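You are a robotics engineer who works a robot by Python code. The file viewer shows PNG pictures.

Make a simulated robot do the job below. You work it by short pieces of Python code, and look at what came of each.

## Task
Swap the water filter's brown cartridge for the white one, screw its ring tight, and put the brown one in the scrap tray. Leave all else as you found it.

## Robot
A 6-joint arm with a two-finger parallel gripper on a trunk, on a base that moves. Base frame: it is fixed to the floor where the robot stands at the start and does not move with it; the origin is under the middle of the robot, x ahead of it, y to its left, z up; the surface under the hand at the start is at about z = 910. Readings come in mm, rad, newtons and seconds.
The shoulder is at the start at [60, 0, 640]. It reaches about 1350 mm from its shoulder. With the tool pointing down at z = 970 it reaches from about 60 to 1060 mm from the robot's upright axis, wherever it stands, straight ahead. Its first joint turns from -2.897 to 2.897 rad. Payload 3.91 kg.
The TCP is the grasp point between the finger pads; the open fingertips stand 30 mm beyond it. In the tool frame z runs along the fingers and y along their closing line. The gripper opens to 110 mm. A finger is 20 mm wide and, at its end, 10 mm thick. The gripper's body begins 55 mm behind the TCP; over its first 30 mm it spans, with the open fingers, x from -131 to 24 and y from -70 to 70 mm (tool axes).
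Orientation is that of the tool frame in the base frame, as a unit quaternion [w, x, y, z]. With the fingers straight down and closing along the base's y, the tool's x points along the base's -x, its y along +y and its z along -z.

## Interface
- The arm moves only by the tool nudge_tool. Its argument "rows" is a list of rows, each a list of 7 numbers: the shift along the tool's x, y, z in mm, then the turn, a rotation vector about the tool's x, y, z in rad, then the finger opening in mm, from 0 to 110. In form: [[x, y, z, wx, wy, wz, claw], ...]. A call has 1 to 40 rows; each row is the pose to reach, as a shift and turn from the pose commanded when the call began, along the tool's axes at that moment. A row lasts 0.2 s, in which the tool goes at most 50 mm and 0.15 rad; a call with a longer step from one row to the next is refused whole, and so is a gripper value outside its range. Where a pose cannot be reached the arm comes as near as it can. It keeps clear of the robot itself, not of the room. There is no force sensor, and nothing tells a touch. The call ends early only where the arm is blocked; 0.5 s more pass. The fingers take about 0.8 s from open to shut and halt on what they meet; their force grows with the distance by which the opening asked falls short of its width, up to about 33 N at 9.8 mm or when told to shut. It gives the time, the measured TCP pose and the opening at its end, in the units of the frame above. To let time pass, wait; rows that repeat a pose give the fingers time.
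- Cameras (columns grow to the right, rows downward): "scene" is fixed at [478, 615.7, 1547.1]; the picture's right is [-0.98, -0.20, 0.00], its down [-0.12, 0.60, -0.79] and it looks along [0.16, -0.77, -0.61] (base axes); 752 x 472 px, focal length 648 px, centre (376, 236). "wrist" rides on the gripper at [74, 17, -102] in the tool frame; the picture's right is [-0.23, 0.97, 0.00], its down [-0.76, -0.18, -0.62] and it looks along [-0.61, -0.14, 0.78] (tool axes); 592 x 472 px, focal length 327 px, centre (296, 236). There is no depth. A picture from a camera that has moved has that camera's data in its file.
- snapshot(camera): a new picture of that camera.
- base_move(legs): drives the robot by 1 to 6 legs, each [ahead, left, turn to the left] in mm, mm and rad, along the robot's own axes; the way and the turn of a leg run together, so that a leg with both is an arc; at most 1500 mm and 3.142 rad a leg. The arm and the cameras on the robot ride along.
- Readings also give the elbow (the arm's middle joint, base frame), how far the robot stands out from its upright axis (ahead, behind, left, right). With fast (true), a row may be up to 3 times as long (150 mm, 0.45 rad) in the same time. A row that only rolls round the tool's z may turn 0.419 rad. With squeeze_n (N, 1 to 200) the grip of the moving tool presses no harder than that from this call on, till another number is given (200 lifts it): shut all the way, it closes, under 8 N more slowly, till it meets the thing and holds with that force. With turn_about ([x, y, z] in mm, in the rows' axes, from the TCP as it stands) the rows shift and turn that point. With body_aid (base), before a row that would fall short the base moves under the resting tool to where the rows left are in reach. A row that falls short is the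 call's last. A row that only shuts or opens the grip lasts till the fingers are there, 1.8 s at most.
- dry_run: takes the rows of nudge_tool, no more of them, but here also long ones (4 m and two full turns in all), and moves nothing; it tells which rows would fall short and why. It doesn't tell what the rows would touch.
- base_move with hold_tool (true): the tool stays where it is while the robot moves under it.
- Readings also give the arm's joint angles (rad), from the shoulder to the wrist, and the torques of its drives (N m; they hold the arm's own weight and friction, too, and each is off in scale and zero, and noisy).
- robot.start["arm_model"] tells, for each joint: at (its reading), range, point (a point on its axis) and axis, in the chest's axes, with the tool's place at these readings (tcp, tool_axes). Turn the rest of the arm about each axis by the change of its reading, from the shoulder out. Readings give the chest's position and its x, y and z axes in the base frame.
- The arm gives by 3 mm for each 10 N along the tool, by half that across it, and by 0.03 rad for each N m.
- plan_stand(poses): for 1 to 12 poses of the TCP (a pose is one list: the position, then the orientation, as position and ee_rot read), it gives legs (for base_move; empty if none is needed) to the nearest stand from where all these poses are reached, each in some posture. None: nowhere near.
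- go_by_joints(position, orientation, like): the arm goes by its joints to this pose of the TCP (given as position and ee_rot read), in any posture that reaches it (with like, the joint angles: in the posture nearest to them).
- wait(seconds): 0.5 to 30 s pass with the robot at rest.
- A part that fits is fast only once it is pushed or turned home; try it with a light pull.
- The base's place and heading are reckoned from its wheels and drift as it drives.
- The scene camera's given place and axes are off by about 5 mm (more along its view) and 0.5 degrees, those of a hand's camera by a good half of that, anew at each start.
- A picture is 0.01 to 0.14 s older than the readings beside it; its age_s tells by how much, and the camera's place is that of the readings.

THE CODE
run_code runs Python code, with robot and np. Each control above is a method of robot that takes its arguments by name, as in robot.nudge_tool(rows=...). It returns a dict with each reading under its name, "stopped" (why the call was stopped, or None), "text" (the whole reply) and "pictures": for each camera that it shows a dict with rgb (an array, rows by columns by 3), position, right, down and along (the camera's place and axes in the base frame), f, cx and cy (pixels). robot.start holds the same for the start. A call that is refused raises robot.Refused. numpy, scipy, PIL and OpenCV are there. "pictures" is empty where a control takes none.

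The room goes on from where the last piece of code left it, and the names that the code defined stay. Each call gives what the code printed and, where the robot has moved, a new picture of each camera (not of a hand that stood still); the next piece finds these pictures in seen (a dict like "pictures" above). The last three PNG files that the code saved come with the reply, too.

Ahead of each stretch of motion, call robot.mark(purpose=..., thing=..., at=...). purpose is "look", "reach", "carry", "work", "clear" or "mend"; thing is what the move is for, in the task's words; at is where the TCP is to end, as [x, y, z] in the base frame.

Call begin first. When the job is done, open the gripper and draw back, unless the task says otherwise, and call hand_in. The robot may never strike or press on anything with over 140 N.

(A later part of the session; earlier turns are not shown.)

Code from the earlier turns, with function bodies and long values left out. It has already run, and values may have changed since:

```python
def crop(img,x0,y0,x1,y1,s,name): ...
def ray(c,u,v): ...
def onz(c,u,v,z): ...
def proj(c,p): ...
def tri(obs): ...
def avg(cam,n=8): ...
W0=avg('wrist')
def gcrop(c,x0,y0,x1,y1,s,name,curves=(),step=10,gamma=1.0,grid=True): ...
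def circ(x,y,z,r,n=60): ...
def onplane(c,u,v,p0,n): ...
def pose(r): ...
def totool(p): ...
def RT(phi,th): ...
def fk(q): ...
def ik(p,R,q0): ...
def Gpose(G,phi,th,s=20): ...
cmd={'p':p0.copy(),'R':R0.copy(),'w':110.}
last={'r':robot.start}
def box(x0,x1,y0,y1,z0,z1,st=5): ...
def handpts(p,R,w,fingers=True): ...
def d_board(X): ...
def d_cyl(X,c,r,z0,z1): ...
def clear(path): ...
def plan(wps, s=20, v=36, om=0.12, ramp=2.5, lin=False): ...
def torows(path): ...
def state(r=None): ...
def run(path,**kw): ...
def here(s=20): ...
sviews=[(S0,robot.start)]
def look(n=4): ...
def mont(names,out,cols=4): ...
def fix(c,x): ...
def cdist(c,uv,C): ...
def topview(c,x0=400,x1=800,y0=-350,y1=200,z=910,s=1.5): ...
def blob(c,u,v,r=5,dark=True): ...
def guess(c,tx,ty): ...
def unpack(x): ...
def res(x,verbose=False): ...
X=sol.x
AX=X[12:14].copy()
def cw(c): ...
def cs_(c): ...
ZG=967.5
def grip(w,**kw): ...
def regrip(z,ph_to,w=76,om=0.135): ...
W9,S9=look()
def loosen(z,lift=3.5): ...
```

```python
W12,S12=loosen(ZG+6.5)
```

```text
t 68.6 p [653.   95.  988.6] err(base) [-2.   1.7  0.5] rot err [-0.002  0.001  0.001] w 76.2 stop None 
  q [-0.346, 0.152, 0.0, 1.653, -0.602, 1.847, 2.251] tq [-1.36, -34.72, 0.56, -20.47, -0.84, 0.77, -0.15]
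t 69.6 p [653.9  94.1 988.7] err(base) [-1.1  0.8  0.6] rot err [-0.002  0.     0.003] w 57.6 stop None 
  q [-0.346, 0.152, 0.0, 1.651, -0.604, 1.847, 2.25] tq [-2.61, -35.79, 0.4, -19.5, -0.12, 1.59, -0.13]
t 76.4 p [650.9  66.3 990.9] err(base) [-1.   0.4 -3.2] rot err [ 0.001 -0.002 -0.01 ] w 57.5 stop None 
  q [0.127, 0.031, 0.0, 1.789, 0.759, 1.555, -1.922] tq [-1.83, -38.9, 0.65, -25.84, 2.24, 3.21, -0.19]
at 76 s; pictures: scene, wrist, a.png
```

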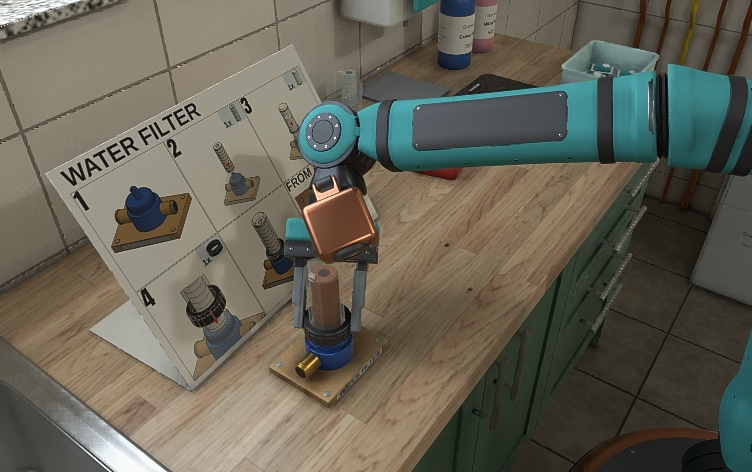

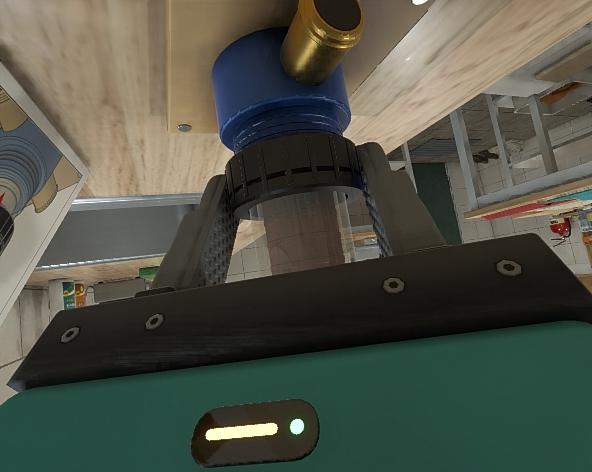

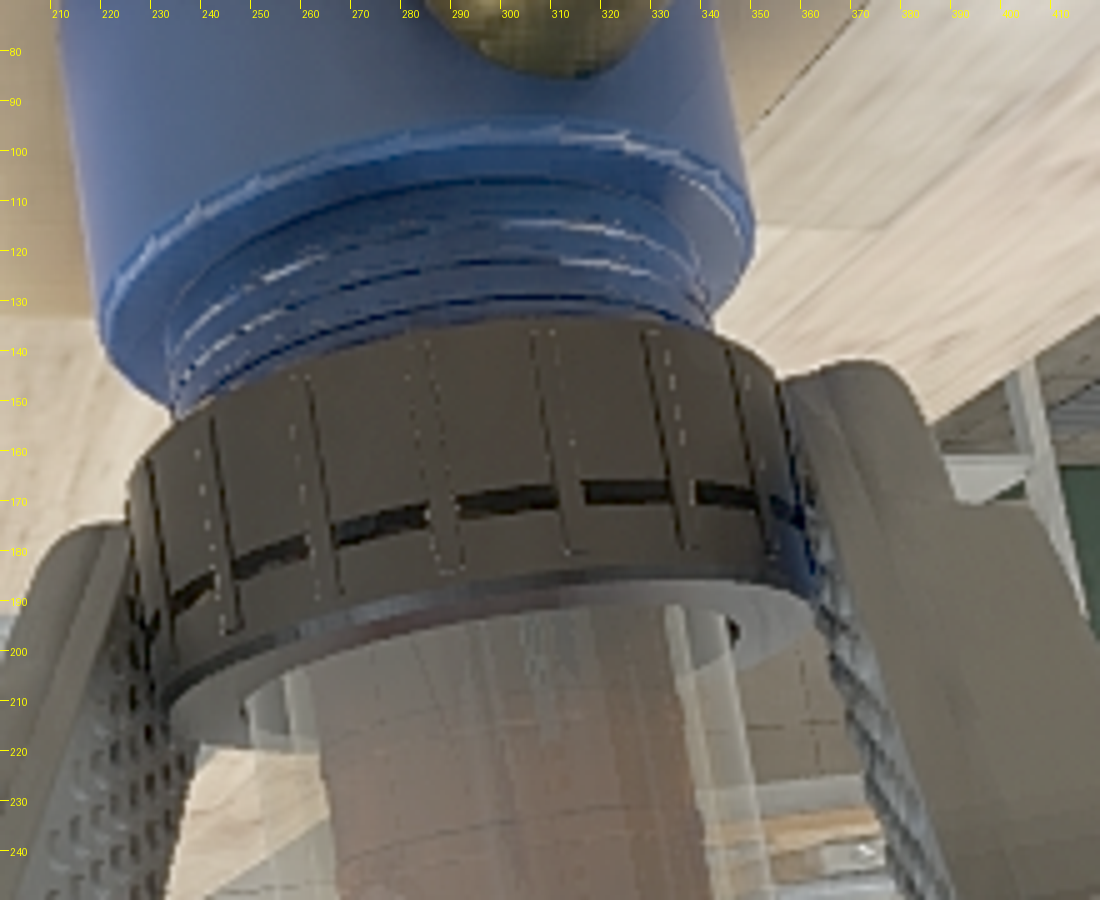

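```python
z=ZG+12.8
h=here()
run([(*Gpose([*AX,ZG+9],97,45),76)]+plan([[*AX,ZG+9,97,45,76],[*AX,z,-110,45,76]],om=0.135,ramp=2));grip(0)
pd=plan([here(),[*AX,z+2.5,-70,45,0],[*AX,z+5.5,-5,45,0]],om=0.125,lin=True)
run(pd);W13,S13=look();gcrop(W13,200,50,420,250,5,'a.png',gamma=0.6)
```

```text
t 82.9 p [653.8  95.2 995.1] err(base) [-1.2  1.9  0.7] rot err [-0.    -0.003  0.004] w 76.6 stop None 
  q [-0.346, 0.15, 0.0, 1.644, -0.602, 1.854, 2.246] tq [-0.4, -34.92, 0.5, -20.99, -0.77, 0.77, -0.12]
t 83.9 p [654.9  94.7 994.7] err(base) [-0.1  1.4  0.3] rot err [-0.001 -0.004  0.002] w 57.9 stop None 
  q [-0.346, 0.15, 0.0, 1.642, -0.604, 1.854, 2.244] tq [-2.4, -35.62, 0.32, -19.7, -0.14, 1.44, -0.12]
t 88.1 p [ 635.3   81.5 1000.4] err(base) [-0.7  0.3  0.5] rot err [-0.001  0.001  0.   ] w 57.9 stop None 
  q [-0.216, -0.257, 0.0, 2.054, -0.377, 0.614, 0.529] tq [-0.51, -12.07, 0.3, -22.45, -0.23, -0.91, -0.09]
at 88 s; pictures: scene, wrist, a.png
```

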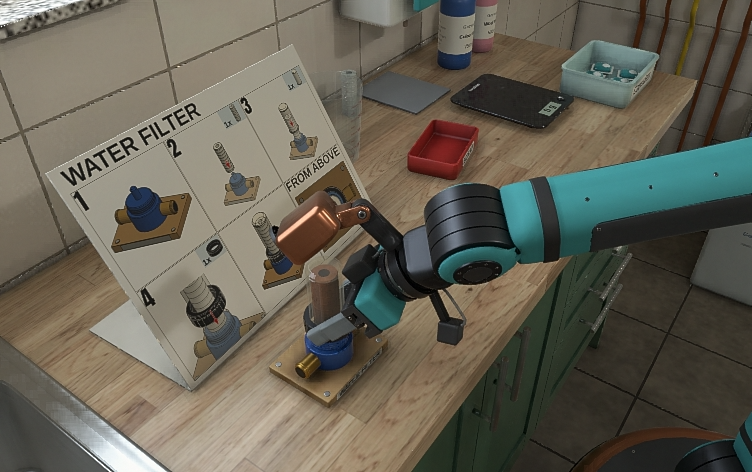

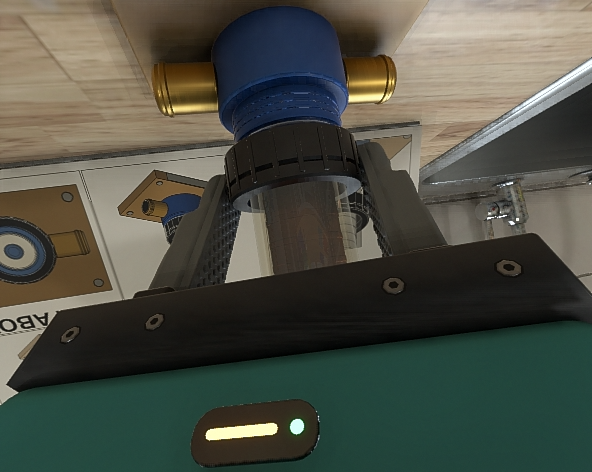

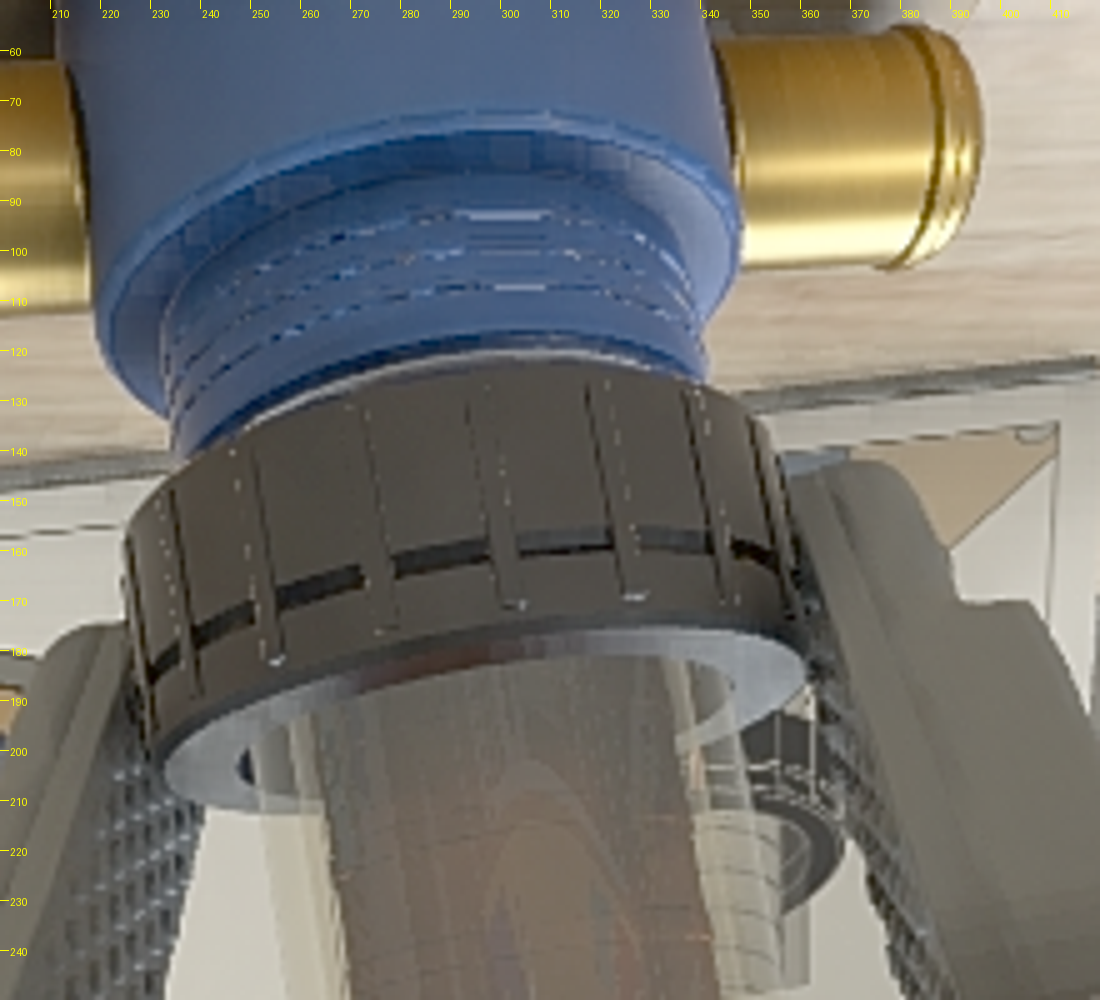

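```python
RING=np.array([545.,-35.])
robot.mark(purpose='carry',thing='ring',at=list(Gpose([*RING,923],-5,45)[0]))
h=here()
pe=plan([h,[*AX,1040,-5,45,0],[*AX,1090,-5,45,0],[*(AX*.7+RING*.3),1105,-5,45,0],[*(AX*.15+RING*.85),1040,-5,45,0],[*RING,965,-5,45,0],[*RING,931,-5,45,0]],v=28)
print(len(pe),clear([(p,R,58) for p,R,w in pe]))
for p,R,w in pe: print(np.round(p+20*R[:,2],1),end=' ')
run(pe);W14,S14=look();gcrop(W14,200,50,420,250,5,'a.png',gamma=0.6)
```

```text
17 {'board': np.float64(114.6), 'top': np.float64(6.9), 'bowl': np.float64(9.0), 'head': np.float64(27.9), 'jug': np.float64(360.9)}
[650.1  80.  991. ] [ 650.1   80.  1006.6] [ 650.1   80.  1032.6] [ 650.1   80.  1058.6] [ 650.1   80.  1084.6] [ 638.6   67.4 1100.1] [ 621.4   48.5 1104.8] [ 604.3   29.9 1100.2] [ 589.3   13.4 1086.9] [ 576.2   -0.9 1069.7] [ 564.9  -13.2 1049.7] [ 556.3  -22.7 1027.1] [ 549.7  -29.9 1003. ] [545.6 -34.3 977.8] [545.  -35.  951.8] [545.  -35.  936.2] [545. -35. 931.] t 91.9 p [529.4 -33.  947. ] err(base) [-1.5  0.8  1.9] rot err [-0.002  0.001 -0.002] w 57.9 stop None 
  q [0.063, -0.449, 0.0, 2.29, -0.035, 0.513, 0.047] tq [-1.48, 0.2, 0.38, -22.51, 0.08, -1.05, -0.1]
at 92 s; pictures: scene, wrist, a.png
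```

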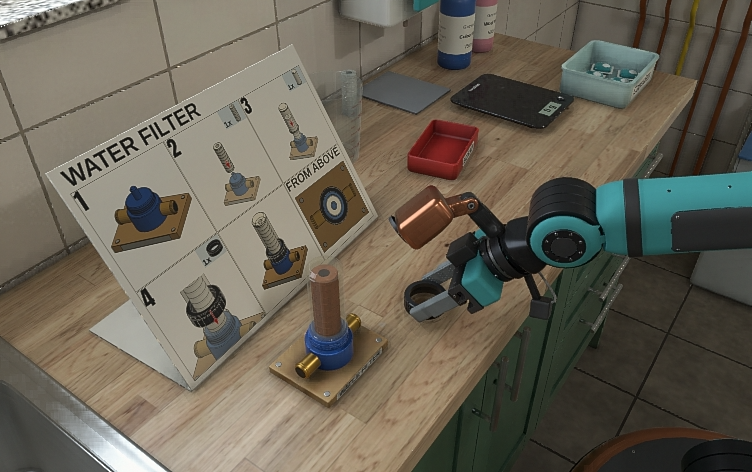

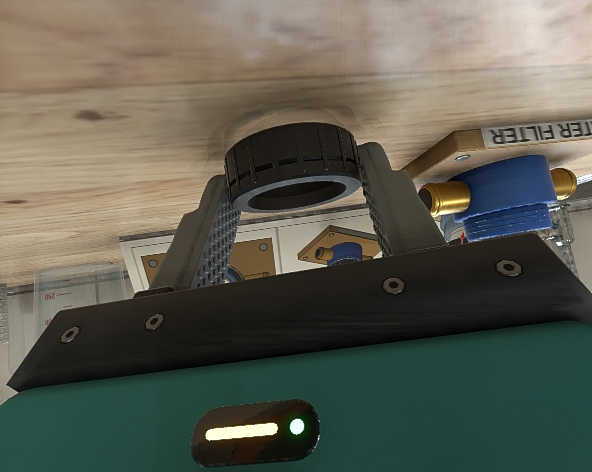

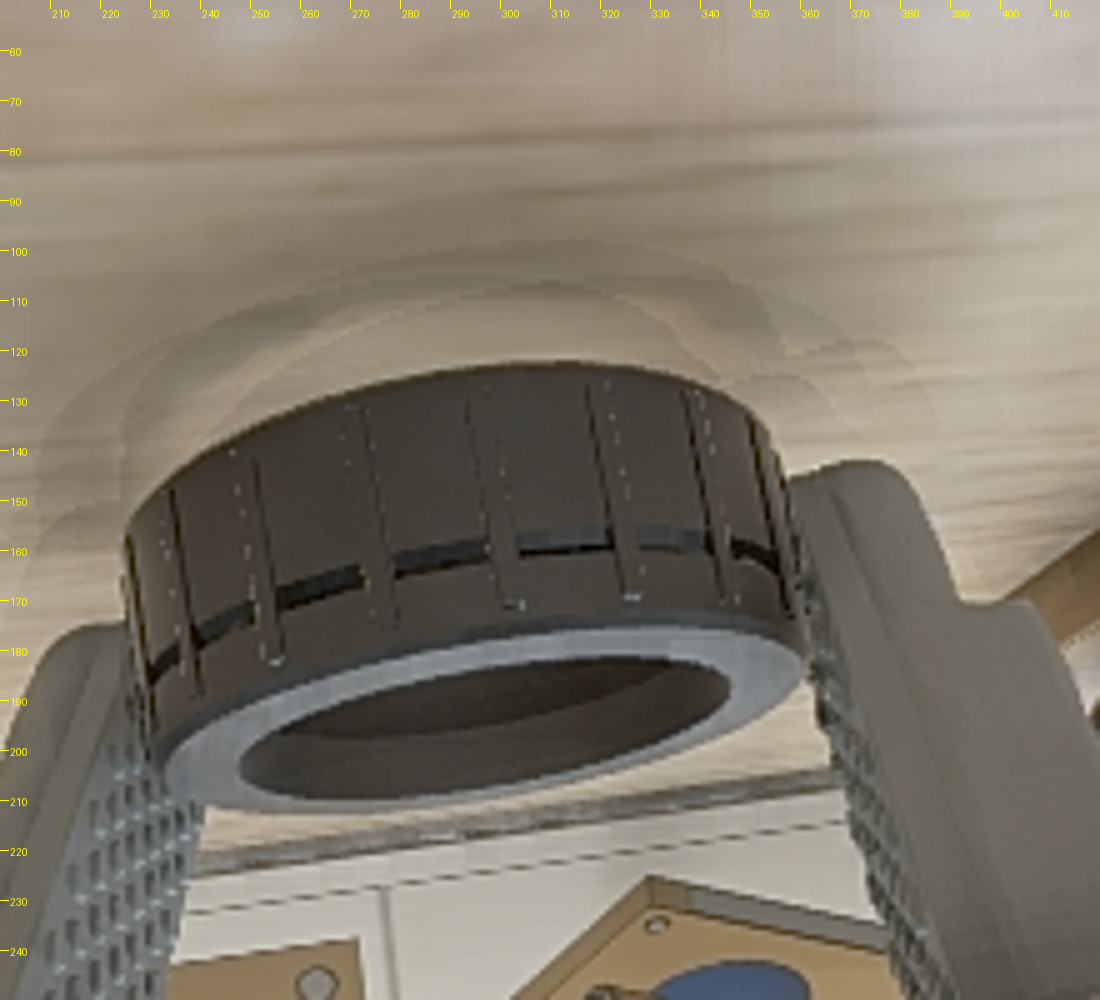

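```python
run(plan([here(),[*RING,921,-5,45,0]],v=5,ramp=1.5))
ring_set=(last['r'],here())
robot.mark(purpose='clear',thing='ring',at=list(cmd['p']))
grip(78);W15,S15=look(3)
robot.mark(purpose='reach',thing='clear bowl',at=[*AX,1045])
h=here(0)
wp=[h,[h[0]-2,h[1],h[2]+45,-5,42,78],[575,15,1100,-3,15,74],[*(AX-[8,8]),1112,0,2,70],[*AX,1085,0,0,66],[*AX,1045,0,0,66]]
pf=plan(wp,s=0,v=34);print(len(pf),clear(pf))
```

```text
t 92.8 p [529.5 -35.1 941.8] err(base) [-1.4 -1.3  6.7] rot err [ 0.002 -0.004 -0.001] w 57.9 stop None 
  q [0.065, -0.447, 0.0, 2.3, -0.03, 0.497, 0.044] tq [-0.56, 4.73, 0.53, -13.61, -0.09, 1.23, -0.12]
t 93.4 p [528.1 -33.8 938.4] err(base) [-2.8 -0.   3.3] rot err [-0.001 -0.01   0.   ] w 77.7 stop None 
  q [0.065, -0.447, 0.0, 2.307, -0.033, 0.487, 0.045] tq [0.67, 2.9, 0.56, -17.76, -0.37, 0.03, 0.06]
13 {'board': np.float64(71.8), 'top': np.float64(3.4), 'bowl': np.float64(13.0), 'head': np.float64(66.1), 'jug': np.float64(360.5)}
at 93 s; pictures: scene, wrist
```

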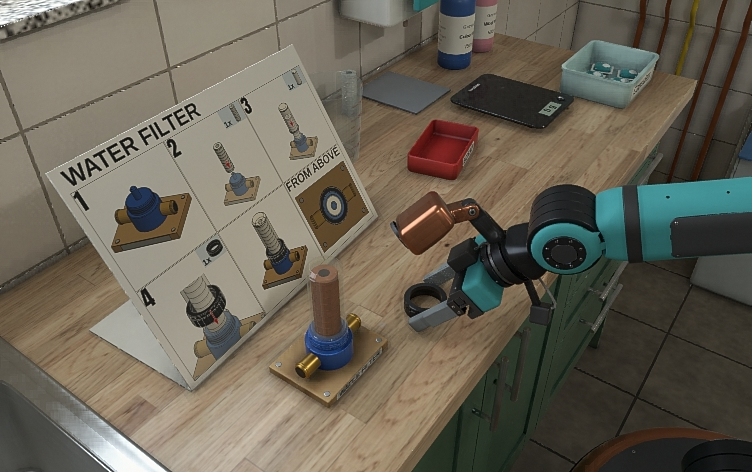

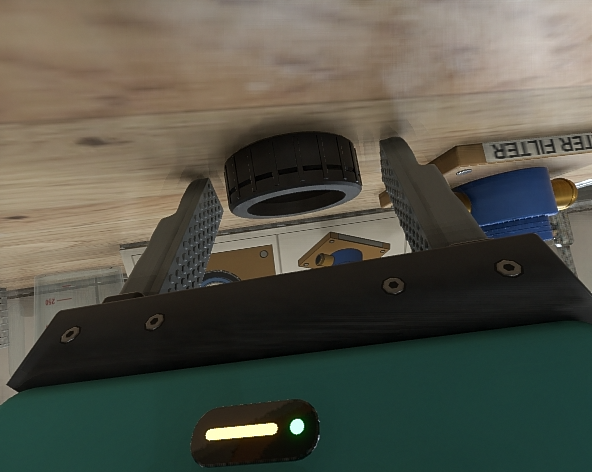

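```python
run(pf);W16,S16=look()
cs=[(circ(*AX,1064.5,20),(0,255,255)),(circ(*AX,950.5,29.7),(255,0,0)),(circ(*AX,1056,15),(255,255,0))]
gcrop(cw(W16),200,50,420,290,5,'a.png',gamma=0.7,curves=cs)
gcrop(cs_(S16),280,220,380,390,7,'b.png',gamma=0.7,curves=cs)
```

```text
t 96.6 p [ 648.5   81.3 1046.1] err(base) [-1.6  1.3  1.1] rot err [ 0.002 -0.002  0.002] w 66.1 stop None 
  q [-0.138, -0.009, 0.0, 1.625, 0.002, 1.518, 0.138] tq [-0.85, -25.47, 0.54, -21.49, 0.11, -0.04, -0.2]
at 97 s; pictures: scene, wrist, a.png, b.png
```

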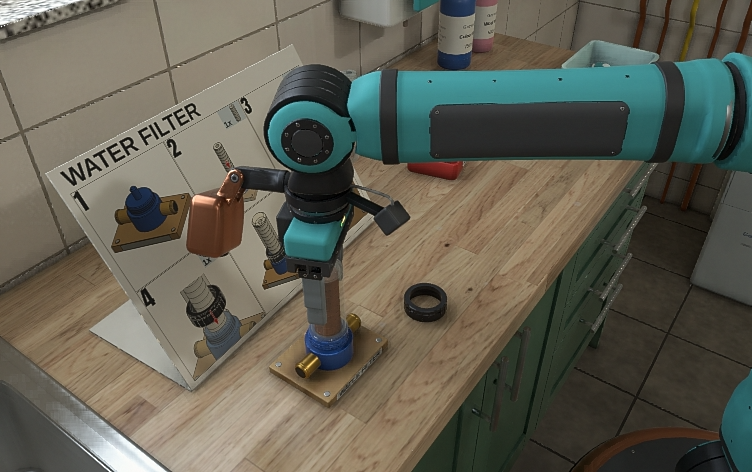

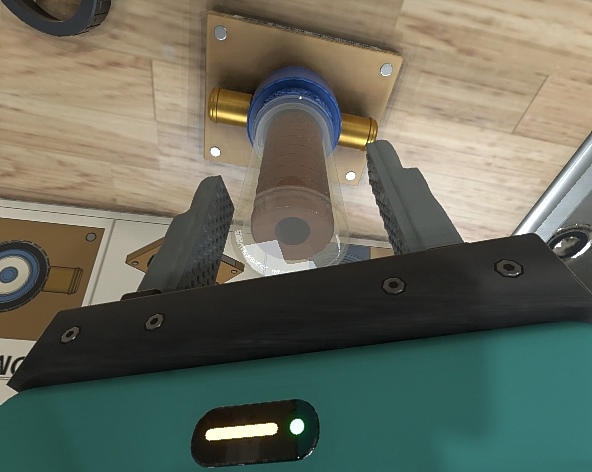

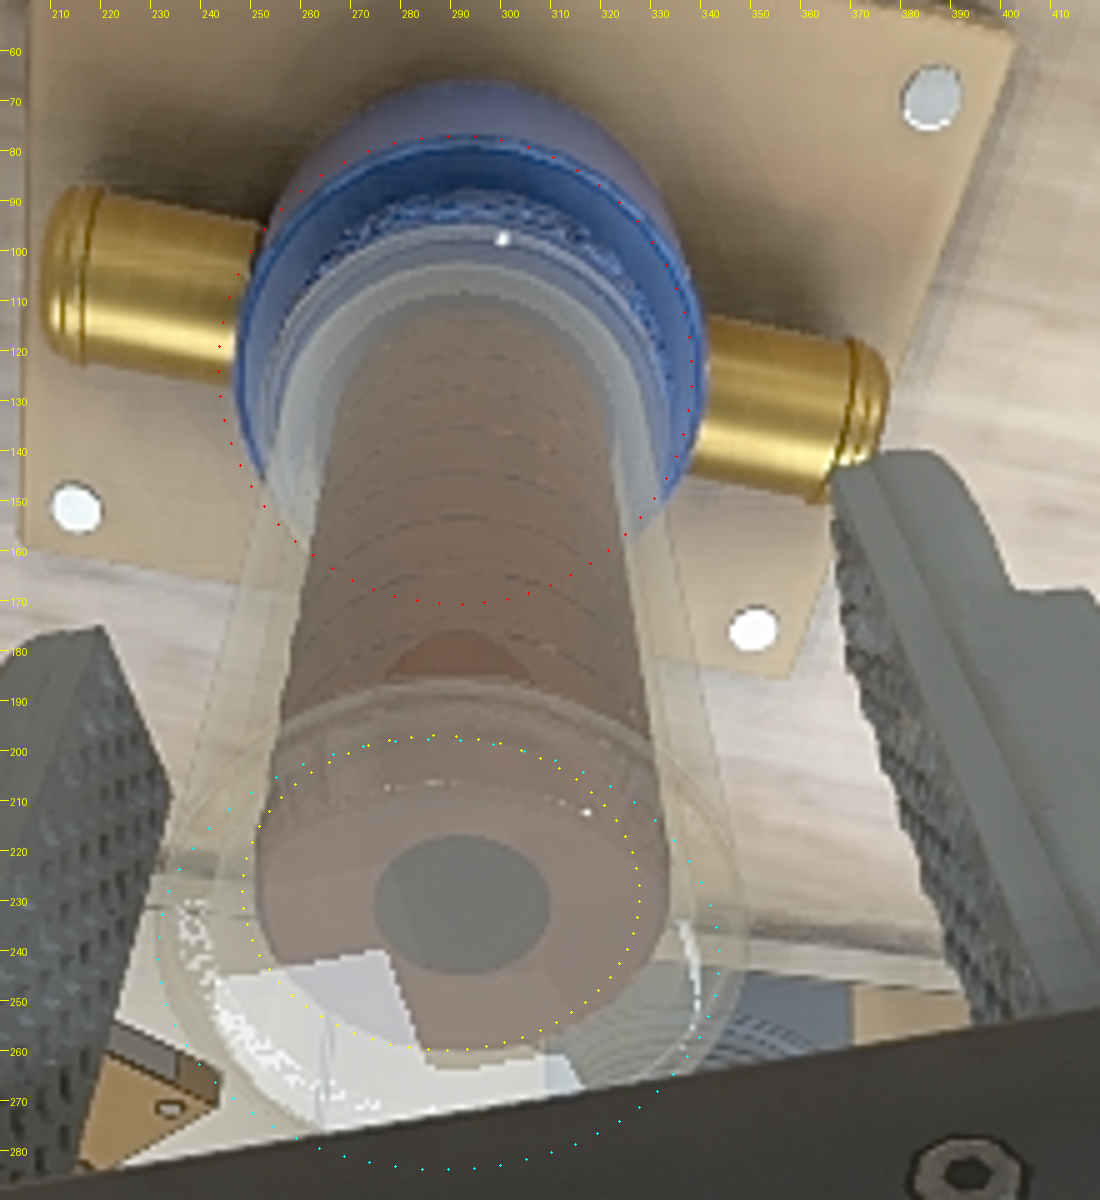

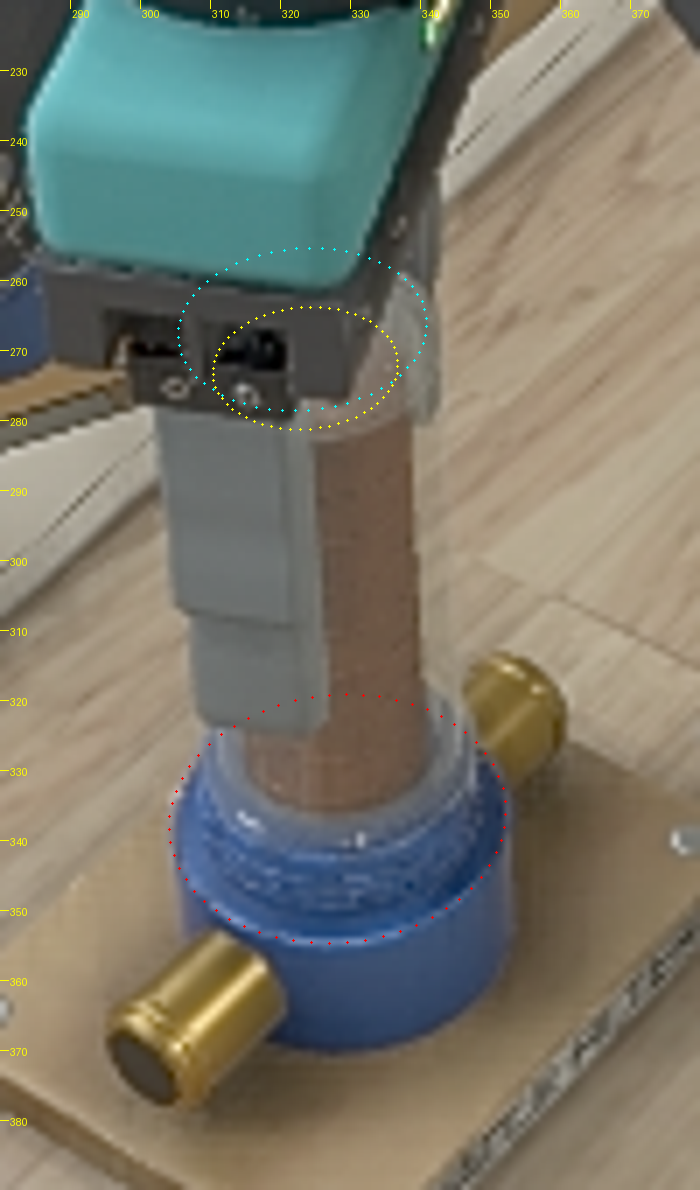

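```python
for i,(S,r) in enumerate(sviews):
    print(i,[tuple(map(float,blob(S,*uv,4,dark=False))) for uv in[(278.3,364.3),(327,393.8),(378.6,339.8)]],tuple(map(float,blob(S,447,245))),r['robot x, y, heading'])
sw={k:blob(W16,*uv,9,dark=False) for k,uv in dict(C=(220.5,33),B=(386.3,69.5),D=(215.2,151.3),A=(350.6,175.6)).items()}
print(sw)
Q={k:onz(cw(W16),*v,922.4) for k,v in sw.items()};print(Q,np.mean(list(Q.values()),0))
print(unpack(X)[2])
print(onz(cw(W16),292.5,230.7,1056))
```

```text
0 [(276.83, 365.83), (324.68, 394.35), (376.72, 340.38)] (447.04, 245.25) [3.3, -5.5, 0.001]
1 [(276.5, 365.5), (324.68, 394.36), (376.72, 340.38)] (444.07, 244.49) [3.3, -5.5, 0.001]
2 [(276.61, 365.49), (324.79, 394.53), (376.72, 340.38)] (452.78, 238.21) [3.3, -5.5, 0.001]
3 [(276.7, 365.5), (324.77, 394.52), (376.72, 340.38)] (452.78, 257.99) [3.3, -5.5, 0.001]
4 [(276.61, 365.5), (324.83, 394.66), (376.72, 340.38)] (451.57, 257.87) [3.4, -5.5, 0.001]
5 [(276.66, 365.5), (327.11, 392.57), (387.5, 333.35)] (447.54, 245.75) [3.4, -5.5, 0.001]
6 [(276.85, 365.85), (324.69, 394.37), (376.61, 340.21)] (447.05, 245.25) [3.2, -5.5, 0.001]
7 [(276.86, 365.86), (324.68, 394.36), (376.6, 340.2)] (447.04, 245.25) [3.2, -5.5, 0.001]
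8 [(276.85, 365.85), (324.69, 394.38), (376.57, 340.15)] (447.03, 245.26) [3.2, -5.5, 0.001]
9 [(276.85, 365.85), (324.7, 394.38), (376.61, 340.2)] (447.04, 245.26) [3.3, -5.5, 0.001]
10 [(277.03, 365.84), (324.69, 394.37), (376.61, 340.23)] (447.03, 245.25) [3.3, -5.5, 0.001]
11 [(276.85, 365.85), (324.68, 394.35), (376.65, 340.28)] (447.04, 245.25) [3.2, -5.5, 0.001]
12 [(276.85, 365.85), (324.67, 394.32), (376.66, 340.3)] (447.04, 245.26) [3.2, -5.5, 0.001]
13 [(276.5, 365.5), (324.64, 394.31), (376.7, 340.36)] (451.31, 252.92) [3.3, -5.5, 0.001]
14 [(276.78, 365.78), (324.73, 394.41), (376.72, 340.39)] (450.77, 246.68) [3.3, -5.5, 0.001]
15 [(276.85, 365.81), (324.74, 394.42), (376.72, 340.39)] (451.79, 248.84) [3.3, -5.4, 0.001]
16 [(276.5, 365.5), (324.75, 394.44), (376.72, 340.37)] (447.05, 245.25) [3.3, -5.5, 0.001]
{'C': (np.float64(222.62), np.float64(38.67)), 'B': (np.float64(385.09), np.float64(74.63)), 'D': (np.float64(215.38), np.float64(152.07)), 'A': (np.float64(350.69), np.float64(176.14))}
{'C': array([596.7879,  49.5773, 922.4   ]), 'B': array([639.8748, 145.0112, 922.4   ]), 'D': array([664.9211,  17.4448, 922.4   ]), 'A': array([708.3452, 113.9439, 922.4   ])} [652.4822  81.4943 922.4   ]
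{'A': [np.float64(707.2438125782298), np.float64(112.00314114418799), np.float64(922.4097057314721)], 'B': [np.float64(635.6916814294837), np.float64(143.83392229751493), np.float64(922.4097057314721)], 'C': [np.float64(593.0257524316019), np.float64(47.925558235250826), np.float64(922.4097057314721)], 'D': [np.float64(664.577883580348), np.float64(16.094777081923887), np.float64(922.4097057314721)], 'top': [np.float64(650.1347825049158), np.float64(79.96434968971941), np.float64(1055.8548708094406)], 'knot': [np.float64(530.512929153981), np.float64(-180.04070989836697), np.float64(908.4827430352873)], 'spot': [np.float64(596.8102444312564), np.float64(7.534320665989076), np.float64(908.4827430352873)], 'k2': [np.float64(486.24387894616297), np.float64(-85.18209374413495), np.float64(908.4827430352873)]}
[ 650.3626   81.5494 1056.    ]
at 97 s; pictures: none, as the robot has not moved
```

```python
robot.mark(purpose='work',thing='clear bowl',at=[*AX,1150])
grip(0);W17,S17=look(3);bowl_grip=(last['r'],here(0))
h=here(0)
run(plan([h,[h[0],h[1],h[2]+22,0,0,0]],s=0,v=9,ramp=1.5));W18,S18=look()
gcrop(W17,200,50,420,290,4,'t0.png',gamma=0.7);gcrop(W18,200,50,420,290,4,'t1.png',gamma=0.7);mont(['t0.png','t1.png'],'a.png',2)
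gcrop(cs_(S18),280,260,380,390,8,'b.png',gamma=0.7,curves=[(circ(*AX,968,24),(255,0,0))])
```

```text
t 97.6 p [ 648.8   81.2 1045.9] err(base) [-1.3  1.2  0.9] rot err [0.002 0.    0.002] w 42.3 stop None 
  q [-0.138, -0.007, 0.0, 1.625, 0.0, 1.52, 0.138] tq [-1.39, -25.19, 0.42, -21.86, 0.1, 0.05, -0.16]
t 99.0 p [ 649.2   81.5 1068.2] err(base) [-0.9  1.5  1.2] rot err [0.002 0.    0.002] w 42.3 stop None 
  q [-0.138, -0.005, 0.0, 1.583, 0.002, 1.56, 0.138] tq [-0.96, -25.97, 0.47, -22.29, -0.02, 0.08, -0.17]
at 99 s; pictures: scene, wrist, a.png, b.png
```

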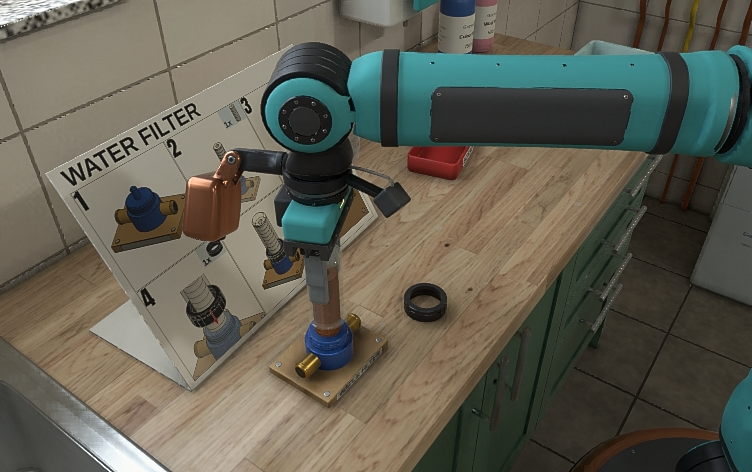

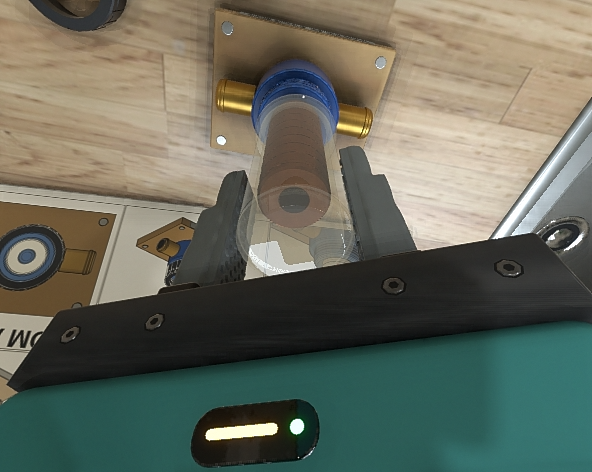

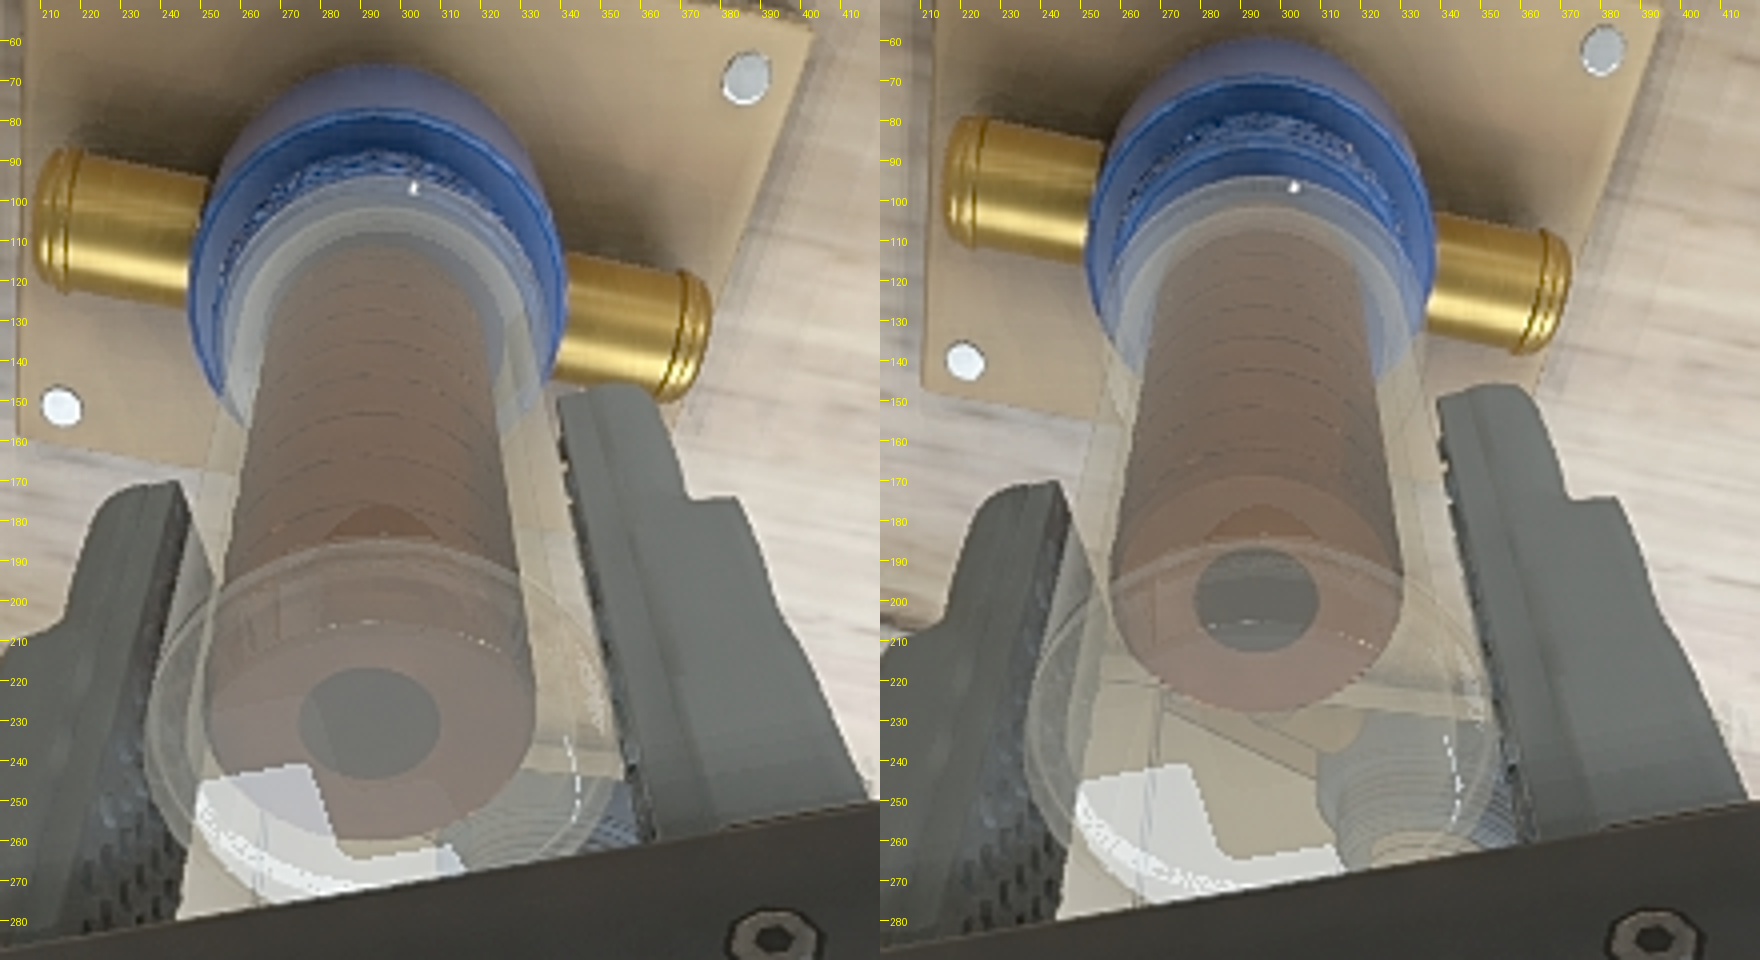

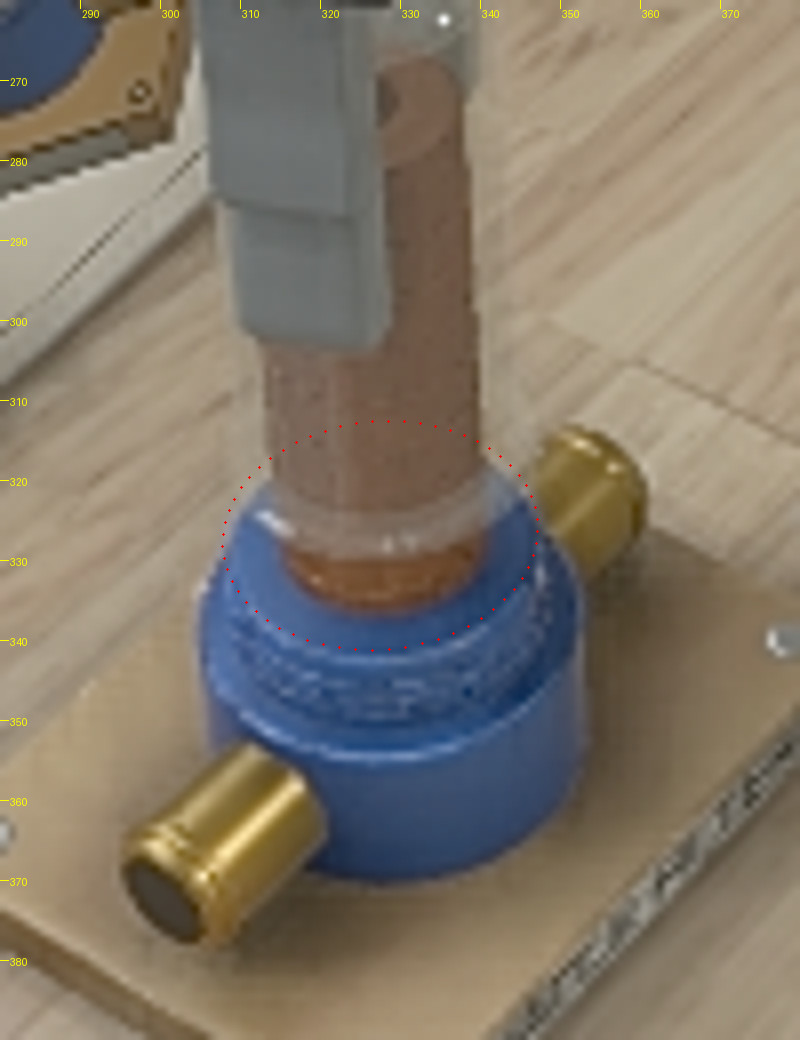

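```python
BOWL=np.array([505.,-140.])
robot.mark(purpose='carry',thing='clear bowl',at=[*BOWL,989])
h=here(0);a=np.array(h[:2])
wp=[h,[*a,1110,0,0,0],[*a,1148,0,0,0],[*(a*.8+BOWL*.2),1160,0,0,0],[*(a*.2+BOWL*.8),1090,0,0,0],[*BOWL,1025,0,0,0],[*BOWL,997,0,0,0]]
pg=plan(wp,s=0,v=30)+plan([wp[-1],[*BOWL,987.7,0,0,0]],s=0,v=5,ramp=1);print(len(pg))
for p,R,w in pg: print(np.round(p,1),end=' ')
run(pg);W19,S19=look()
gcrop(W19,200,50,420,290,4,'a.png',gamma=0.7)
```

```text
20
[ 650.1   80.  1072.8] [ 650.1   80.  1090.4] [ 650.1   80.  1119.6] [ 650.    79.8 1148.8] [ 635.1   57.2 1157.8] [ 619.1   32.9 1159.9] [ 603.2    8.8 1156. ] [ 587.8  -14.5 1147.2] [ 573.1  -36.7 1135.3] [ 559.1  -58.  1121.1] [ 545.6  -78.5 1105.2] [ 532.6  -98.2 1088. ] [ 520.1 -117.1 1069.6] [ 509.4 -133.3 1047.9] [ 505.  -140.  1020.4] [ 505.  -140.  1002.8] [ 505. -140.  997.] [ 505.  -140.   994.7] [ 505. -140.  990.] [ 505.  -140.   987.7] t 103.3 p [ 502.  -140.7  991. ] err(base) [-3.  -0.7  3.3] rot err [0.002 0.    0.002] w 42.3 stop None 
  q [0.309, -0.223, 0.0, 1.936, 0.002, 1.428, -0.309] tq [-0.63, -11.52, 0.66, -20.71, 0.12, -0.17, -0.17]
at 103 s; pictures: scene, wrist, a.png
```

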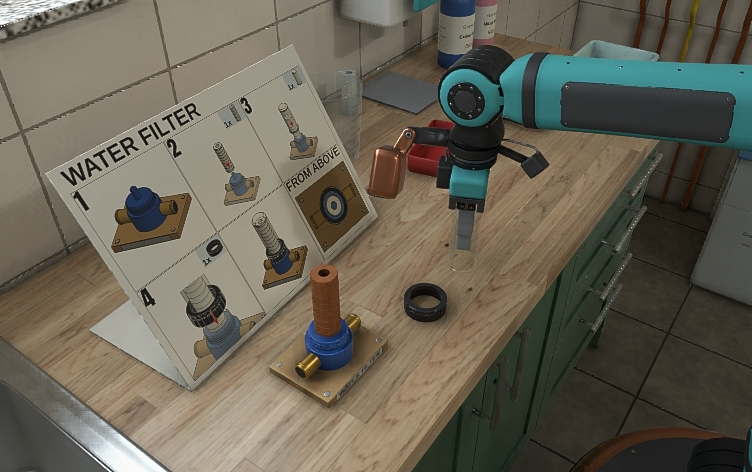

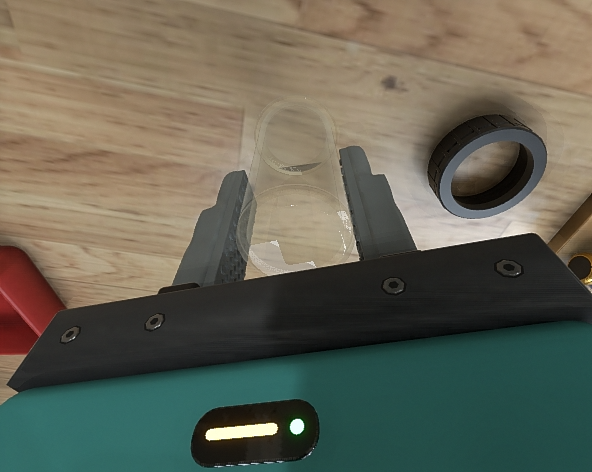

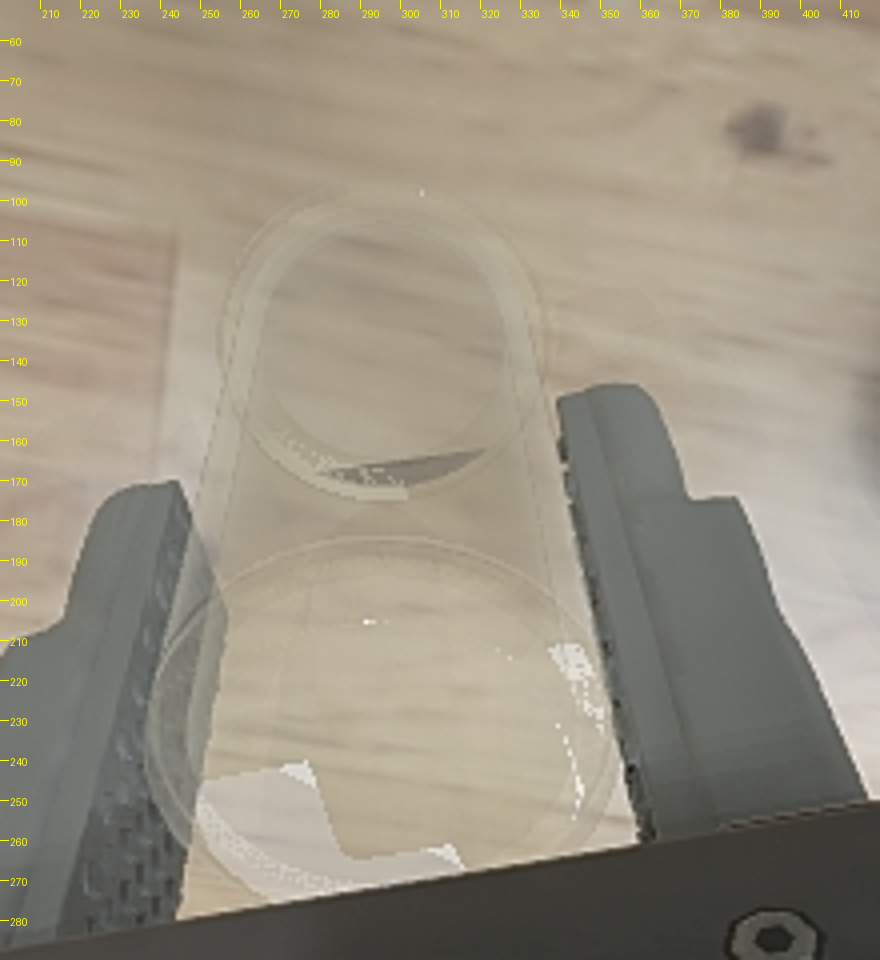

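```python
bowl_set=(last['r'],here(0))
Sc=cs_(S15)
def height(c,ub,vb,ut,vt,z0=910):
    b=onz(c,ub,vb,z0);zs=np.arange(z0,z0+400,.5);e_=np.linalg.norm(proj(c,np.c_[0*zs+b[0],0*zs+b[1],zs])-[ut,vt],axis=1);return b,zs[e_.argmin()],e_.min()
print(height(Sc,455,179.5,456.5,164.5),height(Sc,409,170,408.5,155))
for z in (945,948):
    Tc=np.array([onz(Sc,*uv,z) for uv in[(406.8,155),(456.5,165),(479.8,127),(432.8,119.3)]]);print(np.round(Tc,1),Tc.mean(0),np.linalg.norm(np.diff(Tc,axis=0,append=Tc[:1]),axis=1))
print('white top',tri([(Sc,349,72.2),(cw(W0),2.5,350)]),'bottom',tri([(Sc,349.5,112),(cw(W0),39,303)]))
print('wall',onz(Sc,363,78,910),onz(Sc,415,48,910),onz(Sc,323,101,910))
gcrop(Sc,300,0,440,180,7,'a.png',gamma=0.8)
gcrop(cw(W15),0,240,200,380,6,'b.png',gamma=0.8)
gcrop(cw(W14),0,240,200,380,6,'c.png',gamma=0.8)
```

```text
(array([ 537.8239, -365.6217,  910.    ]), np.float64(941.5), np.float64(0.2598766779606338)) (array([ 623.0704, -380.7678,  910.    ]), np.float64(941.5), np.float64(0.9789715581623243))
[[ 626.9 -374.2  945. ]
 [ 536.9 -357.9  945. ]
 [ 507.7 -501.9  945. ]
 [ 599.3 -515.1  945. ]] [ 567.7093 -437.2901  945.    ] [ 91.485  146.8337  92.5274 143.6208]
[[ 626.2 -369.3  948. ]
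 [ 536.6 -353.1  948. ]
 [ 507.6 -496.3  948. ]
 [ 598.7 -509.5  948. ]] [ 567.2639 -432.046   948.    ] [ 91.0271 146.0987  92.0642 142.9019]
white top (array([ 780.3665, -581.524 ,  997.8463]), [array([-0. , -0.2]), array([ 0.2, -0.3])]) bottom (array([ 784.2719, -589.0359,  906.0817]), [array([-0.2, -0.6]), array([ 0.4, -0.7])])
wall [ 789.6534 -747.288   910.    ] [ 699.8053 -944.1     910.    ] [ 849.171  -617.4776  910.    ]
at 103 s; pictures: a.png, b.png, c.png
```

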